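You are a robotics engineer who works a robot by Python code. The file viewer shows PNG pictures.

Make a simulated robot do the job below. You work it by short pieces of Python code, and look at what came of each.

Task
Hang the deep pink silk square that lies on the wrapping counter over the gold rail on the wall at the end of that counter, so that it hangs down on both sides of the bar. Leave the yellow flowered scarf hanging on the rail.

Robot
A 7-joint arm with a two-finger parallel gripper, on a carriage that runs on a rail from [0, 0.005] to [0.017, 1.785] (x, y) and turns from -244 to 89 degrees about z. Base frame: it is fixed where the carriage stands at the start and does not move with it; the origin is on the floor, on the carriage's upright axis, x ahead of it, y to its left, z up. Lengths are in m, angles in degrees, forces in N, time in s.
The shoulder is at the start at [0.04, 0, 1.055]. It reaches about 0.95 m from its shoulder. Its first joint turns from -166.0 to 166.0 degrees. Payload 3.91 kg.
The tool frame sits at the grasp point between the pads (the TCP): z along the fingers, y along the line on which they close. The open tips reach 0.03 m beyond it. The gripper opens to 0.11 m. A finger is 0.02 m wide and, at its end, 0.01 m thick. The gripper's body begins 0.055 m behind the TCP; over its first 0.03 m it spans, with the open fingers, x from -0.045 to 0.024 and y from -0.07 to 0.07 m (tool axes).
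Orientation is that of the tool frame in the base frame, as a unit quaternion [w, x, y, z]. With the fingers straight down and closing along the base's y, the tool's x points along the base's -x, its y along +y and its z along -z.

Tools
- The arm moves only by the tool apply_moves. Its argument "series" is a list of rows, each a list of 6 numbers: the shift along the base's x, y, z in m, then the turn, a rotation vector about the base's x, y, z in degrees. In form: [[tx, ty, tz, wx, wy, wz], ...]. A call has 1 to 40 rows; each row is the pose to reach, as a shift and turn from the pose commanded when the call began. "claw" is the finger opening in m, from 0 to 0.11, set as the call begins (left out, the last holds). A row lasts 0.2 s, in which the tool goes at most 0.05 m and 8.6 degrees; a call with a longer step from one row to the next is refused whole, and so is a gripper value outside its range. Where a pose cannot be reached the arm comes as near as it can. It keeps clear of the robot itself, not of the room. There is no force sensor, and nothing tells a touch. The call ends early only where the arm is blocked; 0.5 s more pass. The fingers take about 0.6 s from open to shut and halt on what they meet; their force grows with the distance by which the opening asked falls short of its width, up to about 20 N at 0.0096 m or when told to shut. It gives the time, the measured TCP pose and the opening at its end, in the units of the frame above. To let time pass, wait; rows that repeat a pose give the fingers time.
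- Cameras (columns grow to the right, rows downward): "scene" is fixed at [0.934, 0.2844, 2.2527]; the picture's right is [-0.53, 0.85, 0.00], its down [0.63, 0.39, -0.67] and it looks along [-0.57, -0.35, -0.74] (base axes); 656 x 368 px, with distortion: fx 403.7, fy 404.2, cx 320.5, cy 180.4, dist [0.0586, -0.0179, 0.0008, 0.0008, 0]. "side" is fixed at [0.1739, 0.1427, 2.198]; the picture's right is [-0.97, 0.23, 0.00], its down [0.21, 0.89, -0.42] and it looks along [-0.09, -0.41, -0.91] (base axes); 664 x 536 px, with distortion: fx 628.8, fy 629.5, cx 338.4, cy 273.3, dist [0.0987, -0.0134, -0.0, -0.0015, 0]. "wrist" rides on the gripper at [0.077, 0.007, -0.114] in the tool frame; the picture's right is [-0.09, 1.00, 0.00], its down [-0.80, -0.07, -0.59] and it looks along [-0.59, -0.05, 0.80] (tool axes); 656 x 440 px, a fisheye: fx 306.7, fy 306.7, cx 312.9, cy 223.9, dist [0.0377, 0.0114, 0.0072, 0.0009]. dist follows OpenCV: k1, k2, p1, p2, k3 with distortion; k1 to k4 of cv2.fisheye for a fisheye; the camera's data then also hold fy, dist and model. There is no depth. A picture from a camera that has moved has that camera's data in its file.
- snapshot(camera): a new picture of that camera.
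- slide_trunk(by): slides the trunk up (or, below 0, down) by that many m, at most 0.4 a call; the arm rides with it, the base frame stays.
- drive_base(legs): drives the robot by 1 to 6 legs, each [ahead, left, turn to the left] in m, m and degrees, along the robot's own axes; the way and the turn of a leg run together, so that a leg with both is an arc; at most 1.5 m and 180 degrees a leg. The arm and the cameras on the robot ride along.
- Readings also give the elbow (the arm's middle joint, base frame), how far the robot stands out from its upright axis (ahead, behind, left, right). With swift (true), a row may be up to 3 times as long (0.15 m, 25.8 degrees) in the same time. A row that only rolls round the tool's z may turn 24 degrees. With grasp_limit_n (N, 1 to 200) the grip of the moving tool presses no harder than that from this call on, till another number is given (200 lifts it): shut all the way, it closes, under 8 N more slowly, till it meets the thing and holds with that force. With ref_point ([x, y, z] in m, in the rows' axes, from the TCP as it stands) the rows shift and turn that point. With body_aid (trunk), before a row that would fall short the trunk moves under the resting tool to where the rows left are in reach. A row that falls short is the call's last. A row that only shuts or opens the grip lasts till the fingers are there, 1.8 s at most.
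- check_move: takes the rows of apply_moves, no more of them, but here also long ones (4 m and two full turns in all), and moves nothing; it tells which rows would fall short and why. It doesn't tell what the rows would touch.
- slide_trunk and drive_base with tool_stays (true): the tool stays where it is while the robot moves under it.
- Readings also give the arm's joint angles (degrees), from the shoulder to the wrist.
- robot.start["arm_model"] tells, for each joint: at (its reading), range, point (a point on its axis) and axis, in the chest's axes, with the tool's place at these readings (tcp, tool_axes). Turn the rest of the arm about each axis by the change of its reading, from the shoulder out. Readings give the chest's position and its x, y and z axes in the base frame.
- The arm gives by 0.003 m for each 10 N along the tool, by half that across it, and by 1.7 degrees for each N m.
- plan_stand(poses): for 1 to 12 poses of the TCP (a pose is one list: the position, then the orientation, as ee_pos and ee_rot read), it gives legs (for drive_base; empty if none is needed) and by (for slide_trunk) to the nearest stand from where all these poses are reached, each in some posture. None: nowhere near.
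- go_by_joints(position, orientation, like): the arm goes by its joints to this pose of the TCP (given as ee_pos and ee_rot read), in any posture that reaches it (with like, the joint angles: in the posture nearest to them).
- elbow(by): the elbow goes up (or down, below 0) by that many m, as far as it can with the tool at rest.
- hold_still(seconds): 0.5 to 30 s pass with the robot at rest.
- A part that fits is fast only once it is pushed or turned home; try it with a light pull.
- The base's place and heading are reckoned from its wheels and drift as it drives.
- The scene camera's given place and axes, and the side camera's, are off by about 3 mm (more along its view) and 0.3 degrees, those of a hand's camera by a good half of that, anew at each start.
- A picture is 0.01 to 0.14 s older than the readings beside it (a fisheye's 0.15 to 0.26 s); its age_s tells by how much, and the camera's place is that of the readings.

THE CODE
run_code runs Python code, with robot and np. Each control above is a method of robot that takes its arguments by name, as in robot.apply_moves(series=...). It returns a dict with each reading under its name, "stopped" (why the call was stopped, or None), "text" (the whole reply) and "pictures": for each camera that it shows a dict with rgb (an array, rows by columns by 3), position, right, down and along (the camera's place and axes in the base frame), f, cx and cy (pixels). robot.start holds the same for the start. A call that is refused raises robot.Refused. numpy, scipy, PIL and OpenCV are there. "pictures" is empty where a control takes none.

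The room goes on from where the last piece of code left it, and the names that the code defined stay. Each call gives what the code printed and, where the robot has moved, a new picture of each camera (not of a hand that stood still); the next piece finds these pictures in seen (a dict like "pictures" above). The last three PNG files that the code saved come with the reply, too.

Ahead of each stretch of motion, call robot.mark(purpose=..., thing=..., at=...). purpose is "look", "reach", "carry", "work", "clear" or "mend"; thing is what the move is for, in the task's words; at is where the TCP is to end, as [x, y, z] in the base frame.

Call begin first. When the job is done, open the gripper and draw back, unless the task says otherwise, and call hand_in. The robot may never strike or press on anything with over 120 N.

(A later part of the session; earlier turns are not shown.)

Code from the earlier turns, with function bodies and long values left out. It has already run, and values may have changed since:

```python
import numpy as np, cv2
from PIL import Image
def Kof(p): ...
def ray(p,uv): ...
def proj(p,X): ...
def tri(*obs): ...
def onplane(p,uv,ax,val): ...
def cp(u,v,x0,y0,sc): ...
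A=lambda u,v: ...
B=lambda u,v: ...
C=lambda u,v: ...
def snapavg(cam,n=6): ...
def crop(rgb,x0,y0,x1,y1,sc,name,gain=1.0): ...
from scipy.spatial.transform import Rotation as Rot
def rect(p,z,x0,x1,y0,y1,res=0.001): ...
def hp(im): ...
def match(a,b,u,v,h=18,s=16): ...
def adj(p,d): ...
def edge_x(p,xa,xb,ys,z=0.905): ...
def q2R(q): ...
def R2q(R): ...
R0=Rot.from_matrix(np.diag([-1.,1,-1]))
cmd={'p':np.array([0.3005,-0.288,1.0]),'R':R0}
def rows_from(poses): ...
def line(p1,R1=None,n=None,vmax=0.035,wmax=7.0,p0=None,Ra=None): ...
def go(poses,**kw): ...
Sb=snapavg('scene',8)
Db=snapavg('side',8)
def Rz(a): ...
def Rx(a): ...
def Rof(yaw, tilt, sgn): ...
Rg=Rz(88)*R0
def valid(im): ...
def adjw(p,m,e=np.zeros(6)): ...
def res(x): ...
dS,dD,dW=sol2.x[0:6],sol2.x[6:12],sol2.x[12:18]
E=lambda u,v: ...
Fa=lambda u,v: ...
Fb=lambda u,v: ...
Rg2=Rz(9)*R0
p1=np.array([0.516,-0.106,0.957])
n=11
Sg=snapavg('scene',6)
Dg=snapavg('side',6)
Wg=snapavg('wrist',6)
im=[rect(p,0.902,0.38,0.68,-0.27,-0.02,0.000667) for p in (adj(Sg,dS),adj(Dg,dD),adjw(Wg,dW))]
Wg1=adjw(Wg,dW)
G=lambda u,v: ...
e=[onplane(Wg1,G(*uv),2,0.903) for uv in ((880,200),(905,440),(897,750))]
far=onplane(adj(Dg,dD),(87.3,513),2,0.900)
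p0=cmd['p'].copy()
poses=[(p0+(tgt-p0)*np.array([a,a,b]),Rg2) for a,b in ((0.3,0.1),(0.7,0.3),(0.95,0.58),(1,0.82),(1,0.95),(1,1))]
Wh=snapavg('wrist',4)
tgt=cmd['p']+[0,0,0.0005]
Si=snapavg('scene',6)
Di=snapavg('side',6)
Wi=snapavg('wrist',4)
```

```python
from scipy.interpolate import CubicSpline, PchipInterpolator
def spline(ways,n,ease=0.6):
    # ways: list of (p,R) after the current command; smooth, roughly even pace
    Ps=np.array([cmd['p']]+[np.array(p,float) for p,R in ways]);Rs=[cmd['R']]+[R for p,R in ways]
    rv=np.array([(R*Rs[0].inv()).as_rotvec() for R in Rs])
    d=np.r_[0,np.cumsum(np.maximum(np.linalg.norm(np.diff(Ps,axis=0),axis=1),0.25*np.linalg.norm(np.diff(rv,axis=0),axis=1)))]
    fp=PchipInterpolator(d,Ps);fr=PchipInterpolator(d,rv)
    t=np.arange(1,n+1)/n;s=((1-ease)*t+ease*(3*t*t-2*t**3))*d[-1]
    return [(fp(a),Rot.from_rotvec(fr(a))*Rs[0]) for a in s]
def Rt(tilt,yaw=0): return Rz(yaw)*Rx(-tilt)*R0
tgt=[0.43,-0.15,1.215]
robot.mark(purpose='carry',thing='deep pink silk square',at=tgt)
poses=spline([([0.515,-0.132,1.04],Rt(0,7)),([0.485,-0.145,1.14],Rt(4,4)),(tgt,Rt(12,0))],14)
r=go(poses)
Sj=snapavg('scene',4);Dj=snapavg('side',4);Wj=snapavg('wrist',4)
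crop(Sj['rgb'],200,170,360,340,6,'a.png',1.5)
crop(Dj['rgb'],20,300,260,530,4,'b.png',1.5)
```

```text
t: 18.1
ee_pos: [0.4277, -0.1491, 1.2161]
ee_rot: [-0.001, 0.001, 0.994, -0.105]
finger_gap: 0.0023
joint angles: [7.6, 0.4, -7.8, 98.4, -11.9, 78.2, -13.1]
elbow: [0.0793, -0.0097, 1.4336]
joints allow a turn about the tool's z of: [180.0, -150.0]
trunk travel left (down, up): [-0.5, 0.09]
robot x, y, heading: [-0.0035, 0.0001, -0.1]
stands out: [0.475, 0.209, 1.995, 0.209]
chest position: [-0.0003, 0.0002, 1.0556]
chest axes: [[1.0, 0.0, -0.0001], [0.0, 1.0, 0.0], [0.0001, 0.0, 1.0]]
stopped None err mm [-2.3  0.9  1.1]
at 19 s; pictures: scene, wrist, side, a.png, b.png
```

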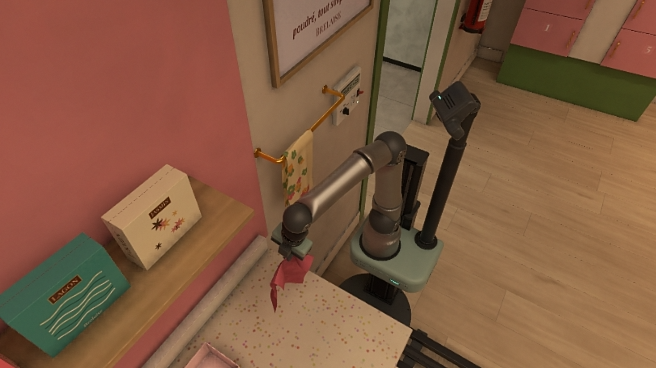

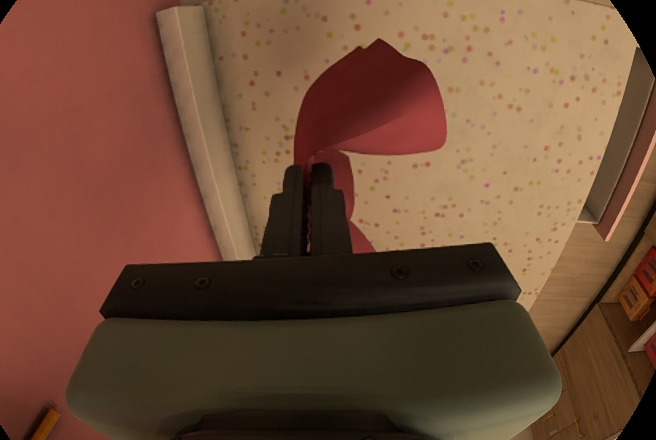

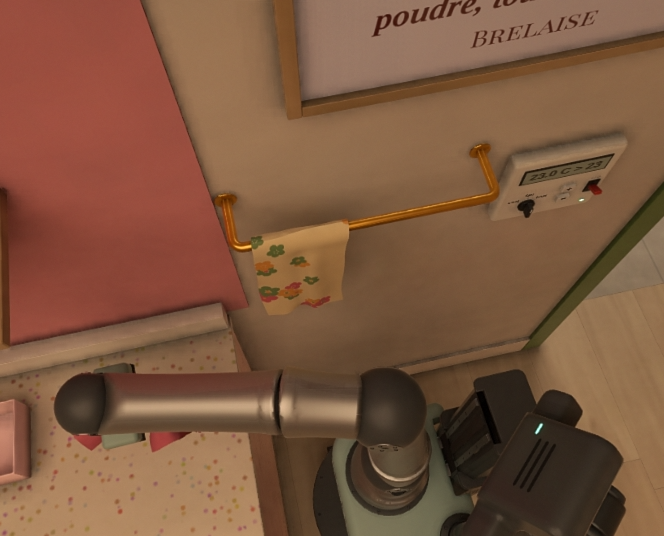

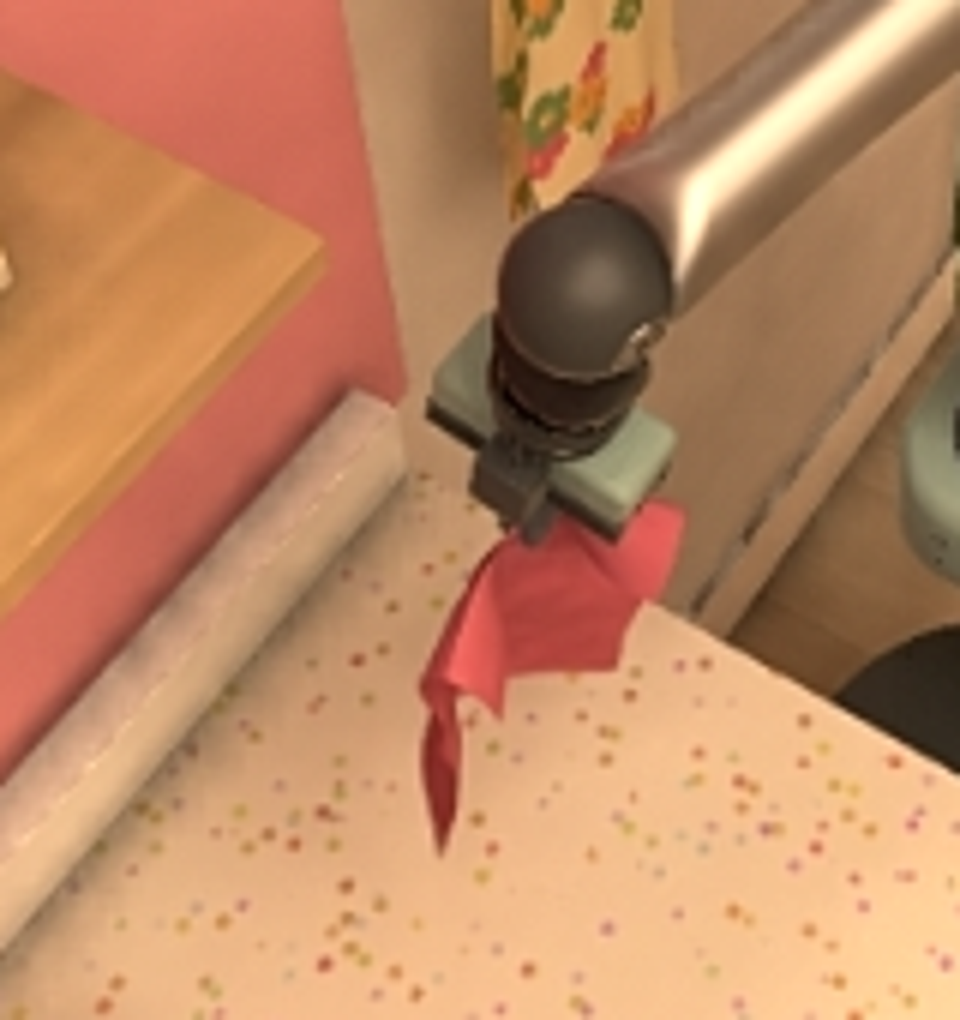

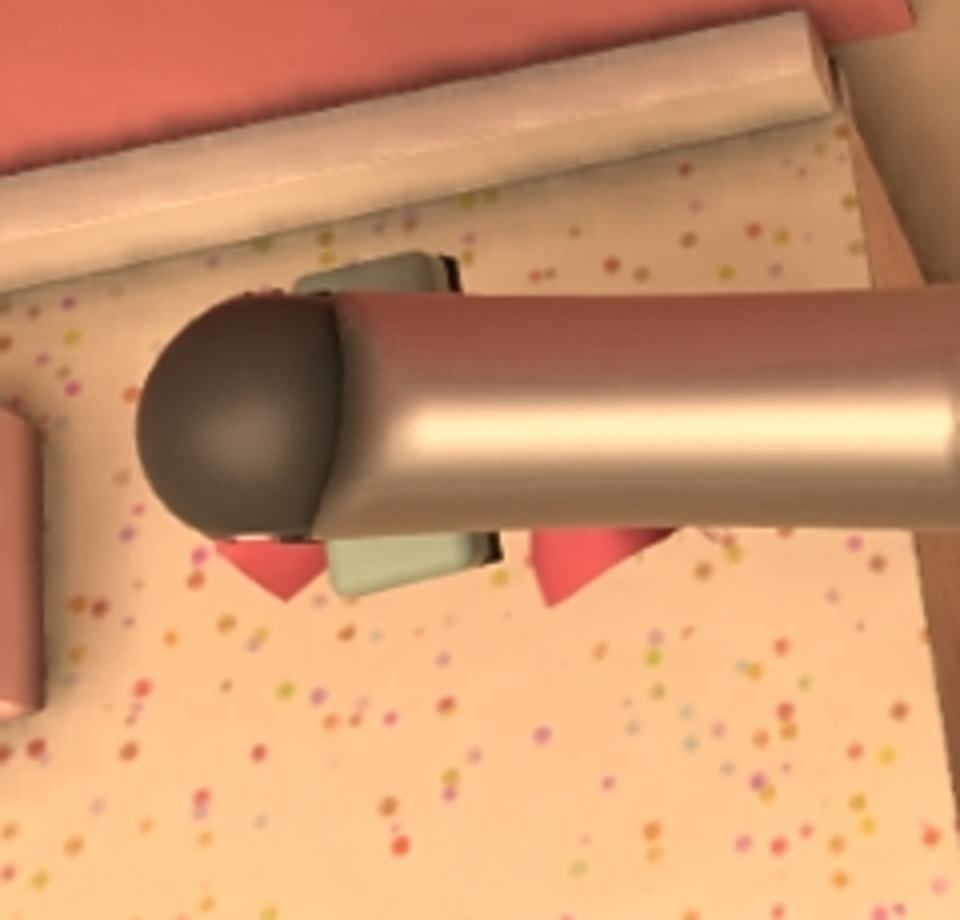

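```python
Sj1,Dj1,Wj1=adj(Sj,dS),adj(Dj,dD),adjw(Wj,dW)
Ja=lambda u,v:cp(u,v,200,170,6);Jb=lambda u,v:cp(u,v,20,300,4)
print('top far',tri((Sj1,Ja(500,718)),(Dj1,Jb(286,602))))
print('top near',tri((Sj1,Ja(684,508)),(Dj1,Jb(549,607))), tri((Sj1,Ja(684,508)),(Wj1,(445,148))))
for w in ((379,39),(361,46),(425,65)):
    print('bottom near',w,tri((Sj1,Ja(618,668)),(Wj1,w)))
for z in (0.95,1.0,1.05): print(z,onplane(Sj1,Ja(440,856),2,z),onplane(Sj1,Ja(618,668),2,z))
crop(Wj['rgb'],240,20,480,270,5,'c.png',1.8)
crop(Sj['rgb'],255,240,325,320,14,'a.png',1.6)
```

```text
top far (array([ 0.5121, -0.1119,  1.1609]), [0.0011, 0.0011])
top near (array([ 0.3993, -0.0728,  1.2267]), [0.0035, 0.0035]) (array([ 0.3949, -0.0868,  1.2123]), [0.0061, 0.0061])
bottom near (379, 39) (array([ 0.3754, -0.1303,  0.9799]), [0.0103, 0.0103])
bottom near (361, 46) (array([ 0.3775, -0.1414,  0.9725]), [0.0001, 0.0001])
bottom near (425, 65) (array([ 0.4001, -0.0982,  1.0542]), [0.0206, 0.0206])
0.95 [ 0.5157 -0.1705  0.95  ] [ 0.3678 -0.149   0.95  ]
1.0 [ 0.5318 -0.153   1.    ] [ 0.3896 -0.1323  1.    ]
1.05 [ 0.5479 -0.1354  1.05  ] [ 0.4114 -0.1156  1.05  ]
at 19 s; pictures: c.png, a.png
```

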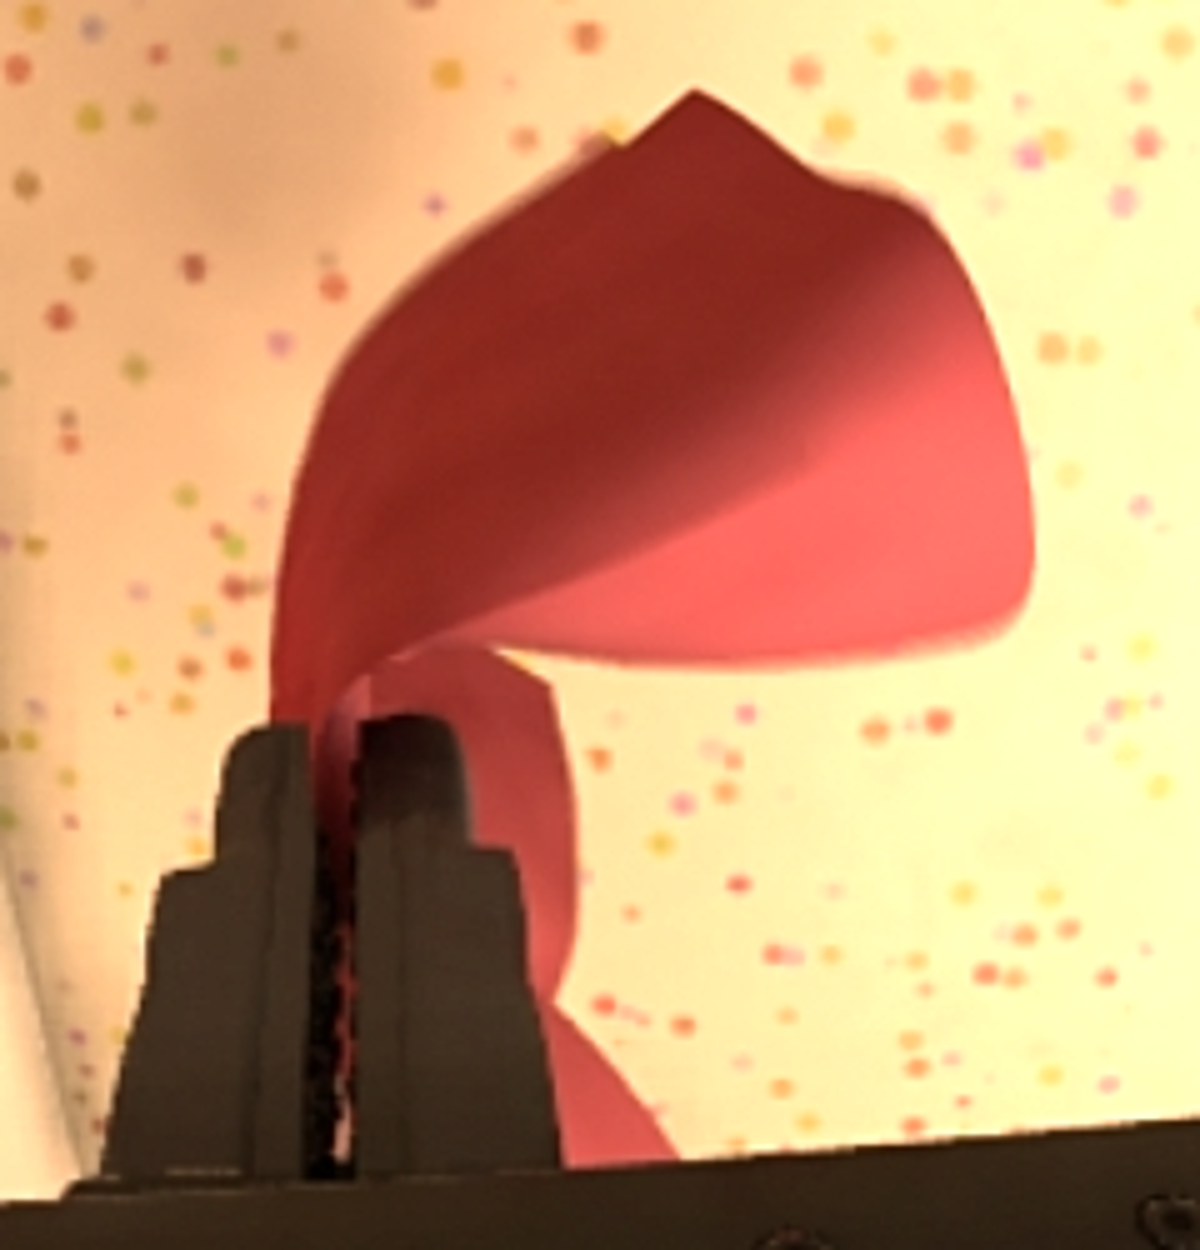

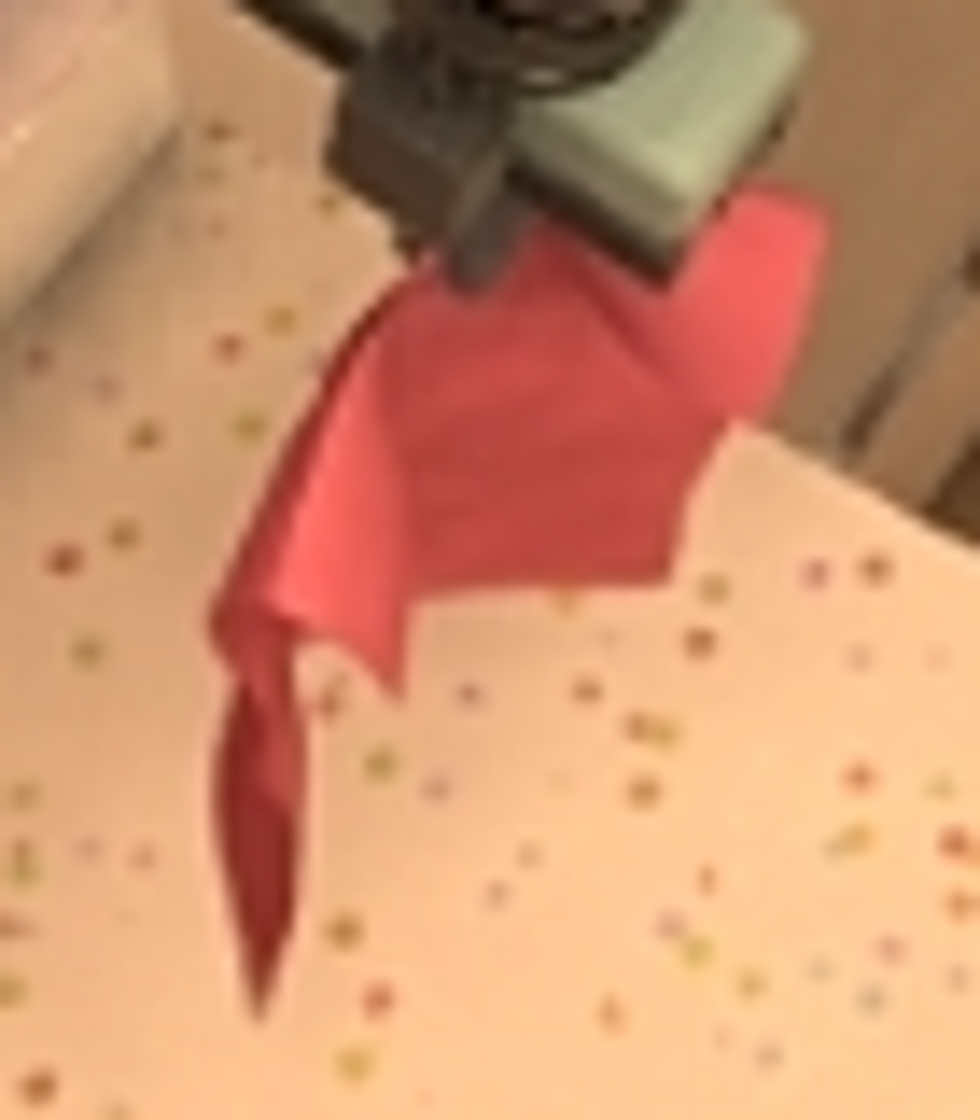

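```python
def chk(way):
    try:
        r=robot.check_move(series=rows_from([(np.array(p,float),R) for p,R in way]));print(r['text'])
    except robot.Refused as e: print('refused',e)
for T in (40,48,55,65):
    way=[([0.30,-0.18,1.36],Rt(T*0.55)),([0.12,-0.20,1.53],Rt(T*0.85)),([-0.07,-0.22,1.625],Rt(T)),([-0.07,-0.335,1.625],Rt(T)),([-0.07,-0.335,1.5],Rt(T)),([-0.07,-0.27,1.43],Rt(T)),([-0.07,-0.23,1.36],Rt(T)),([-0.07,-0.24,1.30],Rt(T)),([-0.07,-0.16,1.32],Rt(T))]
    print(T);chk(way)
# bar axis from the edges of the bare bar in the two fixed pictures
def barline(p,xs):
    out=[]
    for x in xs:
        ys=np.arange(-0.345,-0.29,0.0003)
        uv=proj(p,np.stack([np.full_like(ys,x),ys,np.full_like(ys,1.338)],1)).astype(np.float32)
        c=cv2.remap(p['rgb'].astype(np.float32),uv[None,:,0],uv[None,:,1],cv2.INTER_LINEAR)[0]
        sat=1-c[:,2]/c[:,0];m=sat>(sat.max()+np.median(np.r_[sat[:15],sat[-15:]]))/2
        out.append((ys[m].min(),ys[m].max()))
    return np.array(out)
xs=[-0.15,-0.1,-0.05,0.0,0.03]
for p in (adj(Sb,dS),adj(Db,dD)):
    b=barline(p,xs);print(b.mean(1),b[:,1]-b[:,0],(b.mean()-p['position'][1])/(p['position'][2]-1.338))
```

```text
40
would fall short: row 3, 4, 6, 7, 8, 9 (row 3: joint 6 at its end (1 is at the shoulder); short by 0.027 m and 1.0 degrees; another posture of the arm reaches the last pose; with body_aid the robot looks for a place from which the rows are in reach)
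48
would fall short: row 2 (row 2: the arm would meet the robot's body; short by 0.024 m and 1.0 degrees; another posture of the arm reaches the last pose; with body_aid the robot looks for a place from which the rows are in reach)
55
would fall short: row 2 (row 2: the arm would meet the robot's body; short by 0.048 m and 3.0 degrees; another posture of the arm reaches the last pose; with body_aid the robot looks for a place from which the rows are in reach)
65
would fall short: row 2 (row 2: the arm would meet the robot's body; short by 0.062 m and 5.0 degrees; another posture of the arm reaches the last pose; with body_aid the robot looks for a place from which the rows are in reach)
[-0.3102 -0.3108 -0.3109 -0.3114 -0.3115] [0.0138 0.0138 0.0129 0.0138 0.0129] -0.653198226450328
[-0.312  -0.3126 -0.3132 -0.3135 -0.3135] [0.0168 0.0162 0.0168 0.0162 0.0162] -0.5298314157150559
at 19 s; pictures: scene, wrist, side
```

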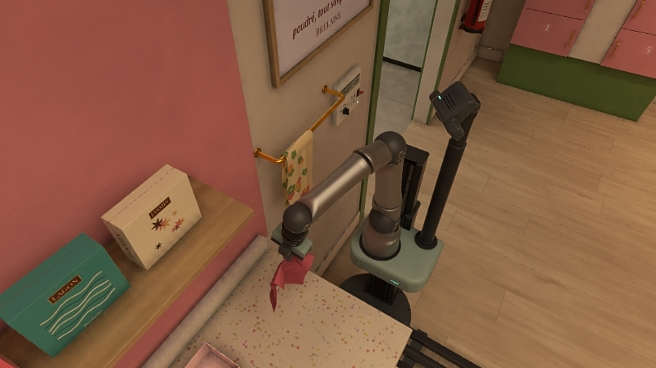

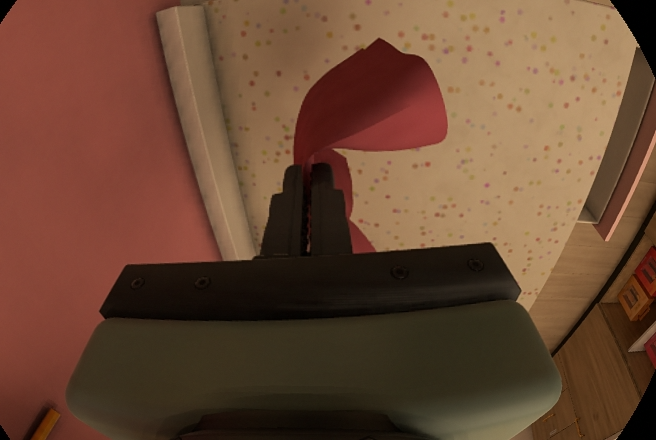

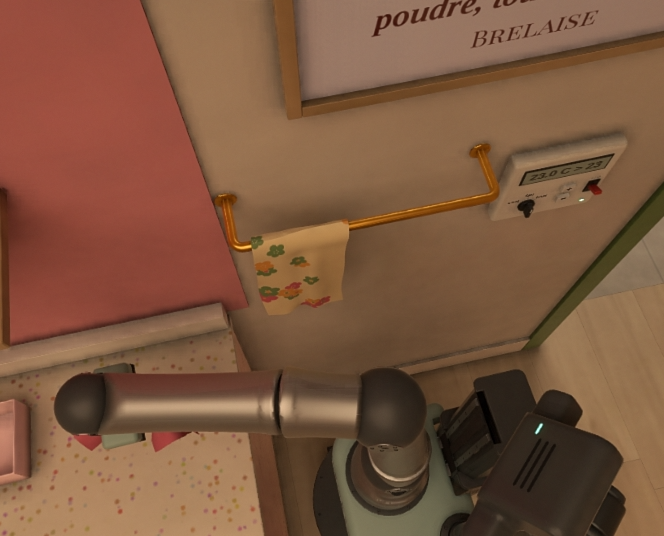

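```python
T=52
cands={
'a':[([0.36,-0.19,1.36],Rt(20)),([0.24,-0.22,1.52],Rt(34)),([0.10,-0.24,1.61],Rt(46)),([-0.07,-0.25,1.63],Rt(T))],
'b':[([0.37,-0.20,1.36],Rt(18)),([0.27,-0.23,1.52],Rt(32)),([0.12,-0.26,1.62],Rt(48)),([-0.07,-0.26,1.63],Rt(T))],
'c':[([0.33,-0.20,1.32],Rt(14)),([0.18,-0.21,1.45],Rt(20)),([0.04,-0.23,1.56],Rt(38)),([-0.07,-0.25,1.63],Rt(T))],
}
tail=[([-0.07,-0.335,1.63],Rt(T)),([-0.07,-0.335,1.5],Rt(T)),([-0.07,-0.27,1.43],Rt(T)),([-0.07,-0.23,1.36],Rt(T)),([-0.07,-0.24,1.30],Rt(T)),([-0.07,-0.16,1.32],Rt(T))]
for k,w in cands.items():
    print(k);chk(spline(w,24)+tail)
```

```text
a
every row is in reach
b
every row is in reach
c
every row is in reach
at 19 s; pictures: scene, wrist, side
```

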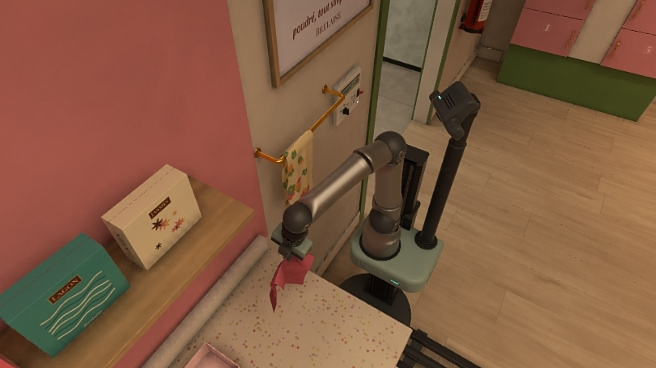

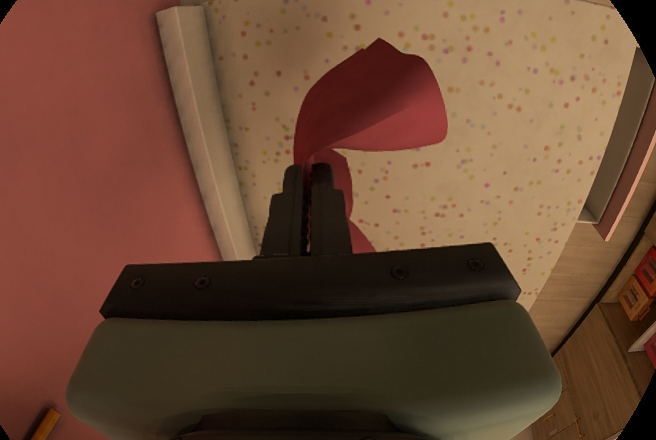

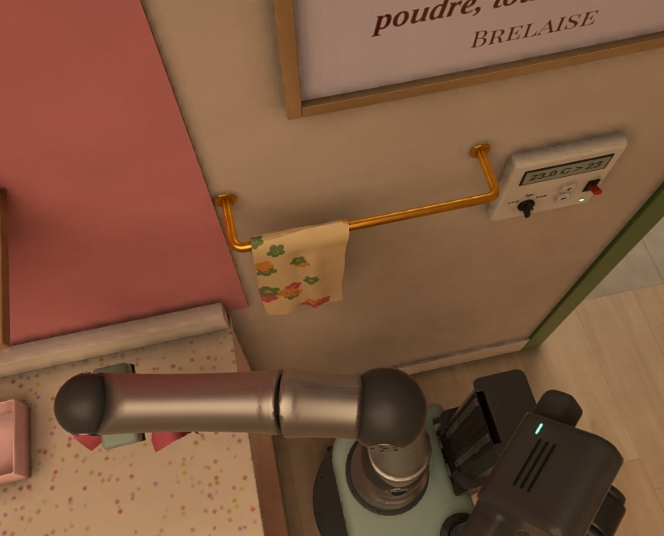

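```python
w=[([0.365,-0.18,1.37],Rt(20)),([0.25,-0.205,1.535],Rt(34)),([0.10,-0.235,1.615],Rt(46)),([-0.07,-0.265,1.63],Rt(T))]
poses=spline(w,25)
c=robot.check_move(series=rows_from(poses+[(np.array(p),R) for p,R in tail]));print(c['text'])
if 'every row is in reach' in c['text']:
    robot.mark(purpose='carry',thing='deep pink silk square to the gold rail',at=w[-1][0])
    r=go(poses)
    Sk=snapavg('scene',3);Dk=snapavg('side',3);Wk=snapavg('wrist',1)
    crop(Sk['rgb'],250,30,400,200,6,'a.png',1.4)
    crop(Dk['rgb'],300,100,580,340,4,'b.png',1.4)
    crop(Wk['rgb'],150,0,656,300,3,'c.png',1.6)
```

```text
would fall short: row 28 (row 28: the arm would meet the robot's body; short by 0.085 m and 0.0 degrees; another posture of the arm reaches the last pose; with body_aid the robot looks for a place from which the rows are in reach)
at 19 s; pictures: scene, wrist, side
```

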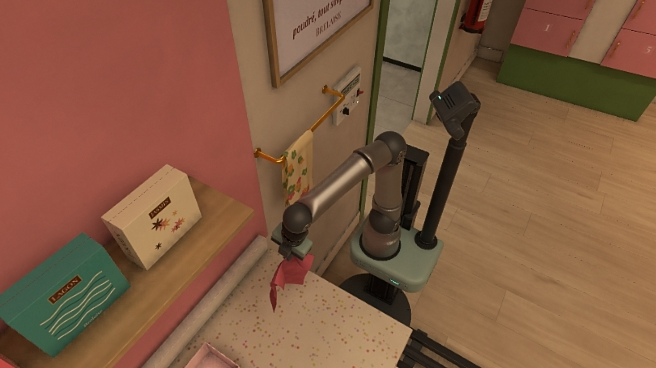

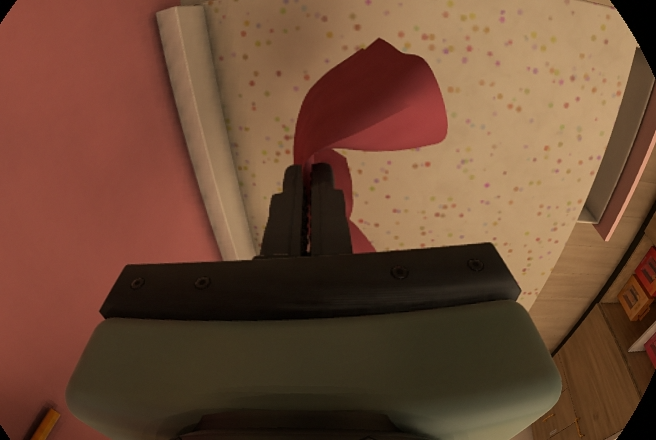

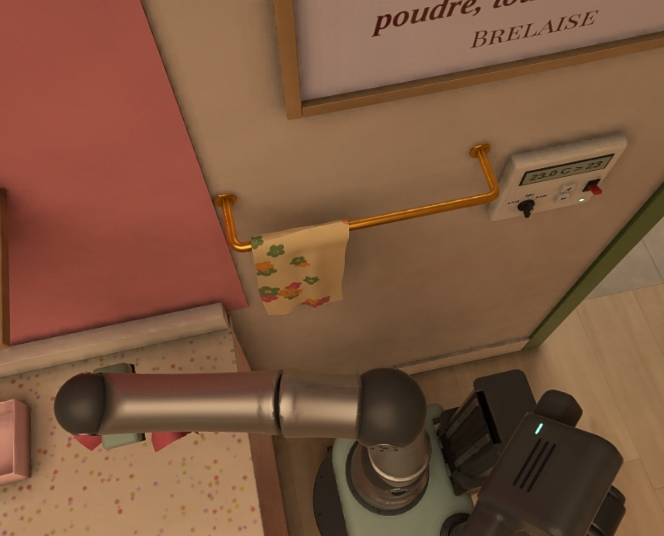

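```python
def mk_tail(T,x=-0.07):
    return [(np.array(p),Rt(t)) for p,t in (([x,-0.335,1.63],T),([x,-0.335,1.56],T),([x,-0.33,1.49],T),([x,-0.30,1.45],T),([x,-0.26,1.42],T),([x,-0.235,1.38],T),([x,-0.23,1.34],T),([x,-0.245,1.29],T),([x,-0.19,1.29],T),([x,-0.14,1.33],T))]
cands['d']=w
cands['e']=[([0.34,-0.19,1.32],Rt(14)),([0.20,-0.205,1.46],Rt(20)),([0.06,-0.225,1.57],Rt(36)),([-0.07,-0.265,1.63],Rt(T))]
cands['f']=[([0.33,-0.19,1.28],Rt(12)),([0.16,-0.205,1.38],Rt(14)),([0.0,-0.215,1.50],Rt(30)),([-0.07,-0.255,1.63],Rt(T))]
cands['g']=[([0.37,-0.19,1.38],Rt(18)),([0.28,-0.22,1.55],Rt(34)),([0.12,-0.27,1.63],Rt(48)),([-0.07,-0.29,1.635],Rt(T))]
for k,ww in cands.items():
  for TT,x in ((52,-0.07),(60,-0.08)):
    c=robot.check_move(series=rows_from(spline(ww,25)+mk_tail(TT,x)));print(k,TT,c['text'][:150])
print(robot.plan_stand(poses=[list(p)+R2q(R) for p,R in mk_tail(52)]))
```

```text
a 52 every row is in reach
a 60 would fall short: row 35 (row 35: the arm would meet the robot's body; short by 0.011 m and 0.0 degrees; another posture of the arm reaches the last p
b 52 every row is in reach
b 60 every row is in reach
c 52 every row is in reach
c 60 would fall short: row 35 (row 35: the arm would meet the robot's body; short by 0.008 m and 0.0 degrees; another posture of the arm reaches the last p
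d 52 every row is in reach
d 60 would fall short: row 35 (row 35: the arm would meet the robot's body; short by 0.009 m and 0.0 degrees; another posture of the arm reaches the last p
e 52 every row is in reach
e 60 would fall short: row 35 (row 35: the arm would meet the robot's body; short by 0.008 m and 0.0 degrees; another posture of the arm reaches the last p
f 52 every row is in reach
f 60 would fall short: row 35 (row 35: the arm would meet the robot's body; short by 0.009 m and 0.0 degrees; another posture of the arm reaches the last p
g 52 every row is in reach
g 60 every row is in reach
{'stopped': None, 'text': 'legs: None\nby: None', 'legs': None, 'by': None, 'pictures': {}}
at 19 s; pictures: scene, wrist, side
```

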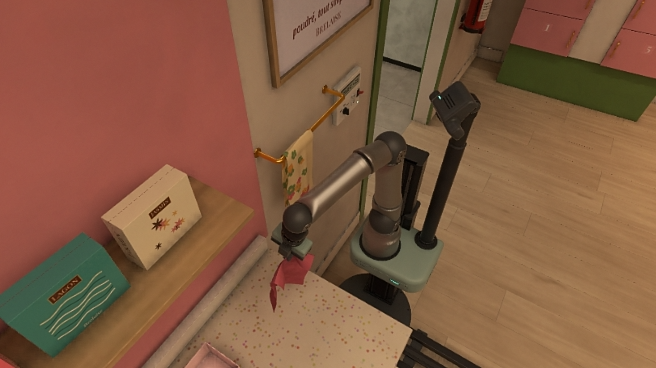

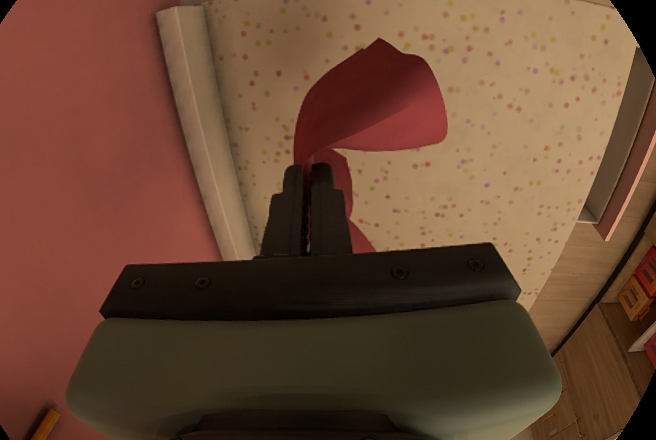

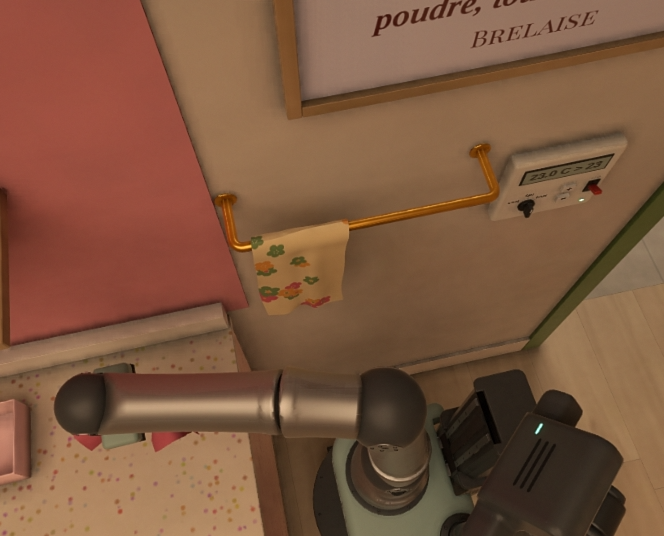

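```python
w=[([0.375,-0.185,1.39],Rt(18)),([0.29,-0.22,1.565],Rt(35)),([0.13,-0.262,1.635],Rt(49)),([-0.07,-0.285,1.635],Rt(T))]
poses=spline(w,26)
c=robot.check_move(series=rows_from(poses+mk_tail(52)));print(c['text'])
if 'every row is in reach' in c['text']:
    robot.mark(purpose='carry',thing='deep pink silk square to the gold rail',at=w[-1][0])
    r=go(poses)
    Sk=snapavg('scene',3);Dk=snapavg('side',3);Wk=snapavg('wrist',1)
    crop(Sk['rgb'],250,30,400,200,6,'a.png',1.4)
    crop(Dk['rgb'],300,100,580,340,4,'b.png',1.4)
    crop(Wk['rgb'],150,0,656,300,3,'c.png',1.6)
```

```text
would fall short: row 20, 21, 22, 23, 24, 25, 29, 30, 31, 32, 33, 34, 35, 36 (row 20: joint 3 at its end (1 is at the shoulder); short by 0.031 m and 1.0 degrees; another posture of the arm reaches the last pose; with body_aid the robot looks for a place from which the rows are in reach)
at 19 s; pictures: scene, wrist, side
```

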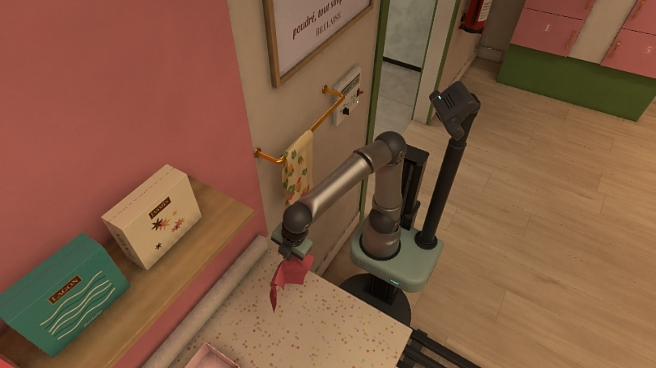

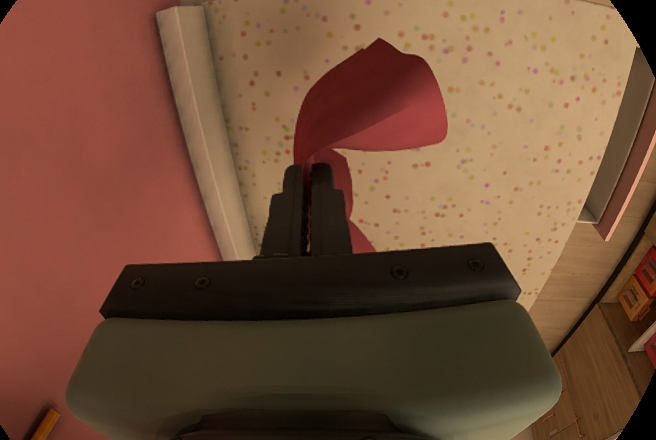

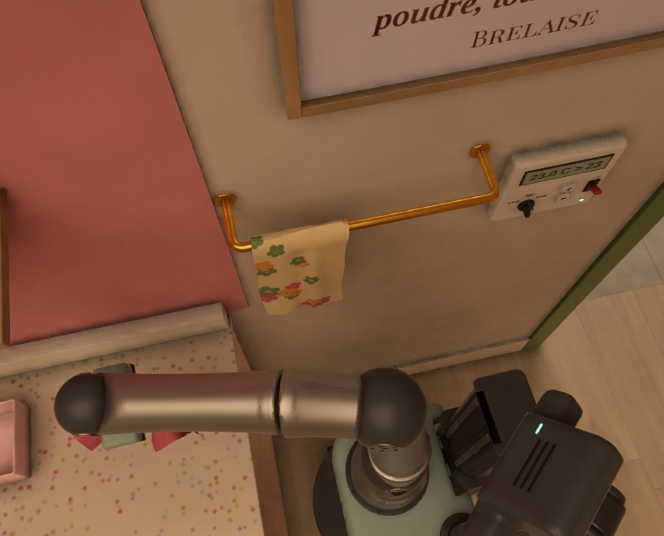

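```python
rng=np.random.default_rng(0)
import time
t0=time.time()
for k in 'abdef':
    out=[]
    for i in range(7):
        ww=[(np.array(p)+rng.normal(0,0.008,3)*np.array([1,1,0.5]),Rx(rng.normal(0,1.5))*R) for p,R in cands[k]]
        c=robot.check_move(series=rows_from(spline(ww,int(rng.integers(22,28)))+mk_tail(52)))
        t=c['text'];out.append('ok' if 'every row' in t else t[18:90])
    print(k,out,round(time.time()-t0))
```

```text
a ['ok', 'ok', 'ok', 'ok', 'ok', 'ok', 'ok'] 7
b ['ok', 'ok', 'ok', 'ok', 'ok', 'ok', 'ok'] 14
d ['ok', 'ok', 'ok', 'ok', 'ok', 'ok', 'ok'] 20
e ['ok', 'ok', 'ok', 'ok', 'ok', 'ok', 'ok'] 24
f ['ok', 'ok', 'ok', 'ok', 'ok', "row 18 (row 18: the arm would meet the robot's body; short by 0.02 m and", 'ok'] 29
at 19 s; pictures: scene, wrist, side
```

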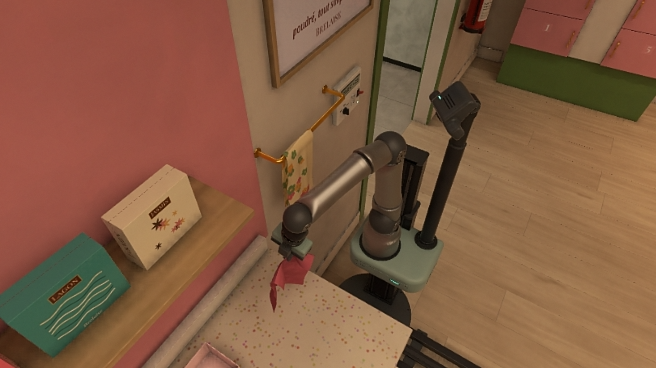

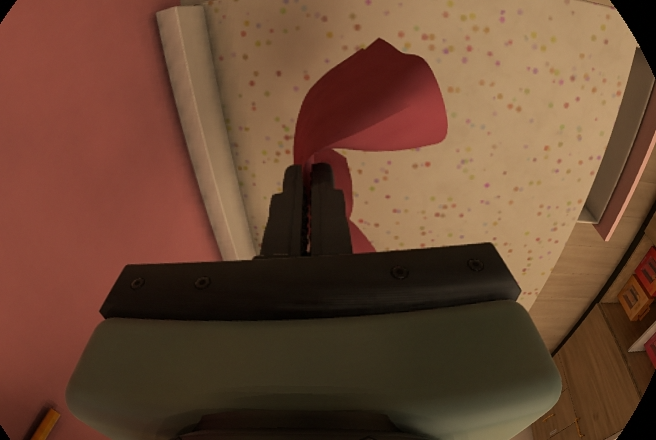

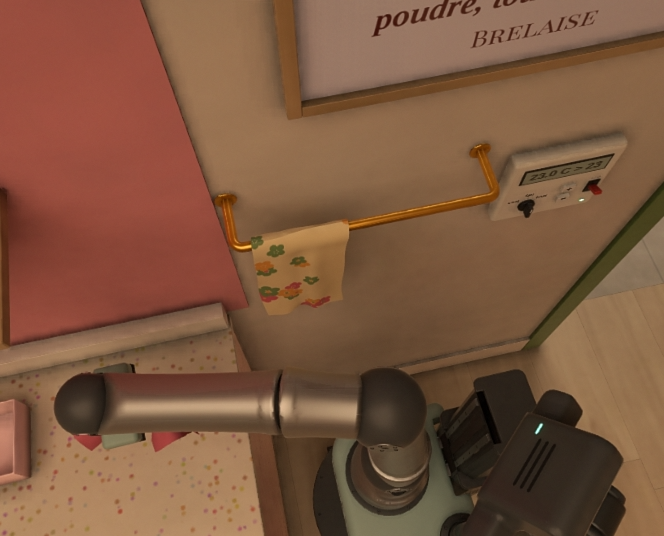

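```python
w=cands['d']
poses=spline(w,25)
c=robot.check_move(series=rows_from(poses+mk_tail(52)));print(c['text'])
if 'every row is in reach' in c['text']:
    robot.mark(purpose='carry',thing='deep pink silk square to the gold rail',at=w[-1][0])
    r=go(poses)
    Sk=snapavg('scene',3);Dk=snapavg('side',3);Wk=snapavg('wrist',1)
    crop(Sk['rgb'],250,30,400,200,6,'a.png',1.4)
    crop(Dk['rgb'],300,100,580,340,4,'b.png',1.4)
    crop(Wk['rgb'],150,0,656,300,3,'c.png',1.6)
```

```text
every row is in reach
t: 26.9
ee_pos: [-0.0706, -0.2644, 1.6292]
ee_rot: [0.0, -0.001, 0.899, -0.438]
finger_gap: 0.0023
joint angles: [74.9, -11.9, -32.0, 42.2, 8.9, 97.8, -104.1]
elbow: [0.0077, 0.0398, 1.4308]
joints allow a turn about the tool's z of: [280.0, -10.0]
trunk travel left (down, up): [-0.5, 0.09]
robot x, y, heading: [-0.0035, 0.0001, -0.1]
stands out: [0.209, 0.209, 1.995, 0.295]
chest position: [-0.0001, 0.0005, 1.0555]
chest axes: [[1.0, 0.0, 0.0], [0.0, 1.0, 0.0], [0.0, 0.0, 1.0]]
stopped None err mm [-0.6  0.6 -0.8]
at 28 s; pictures: scene, wrist, side, a.png, b.png, c.png
```

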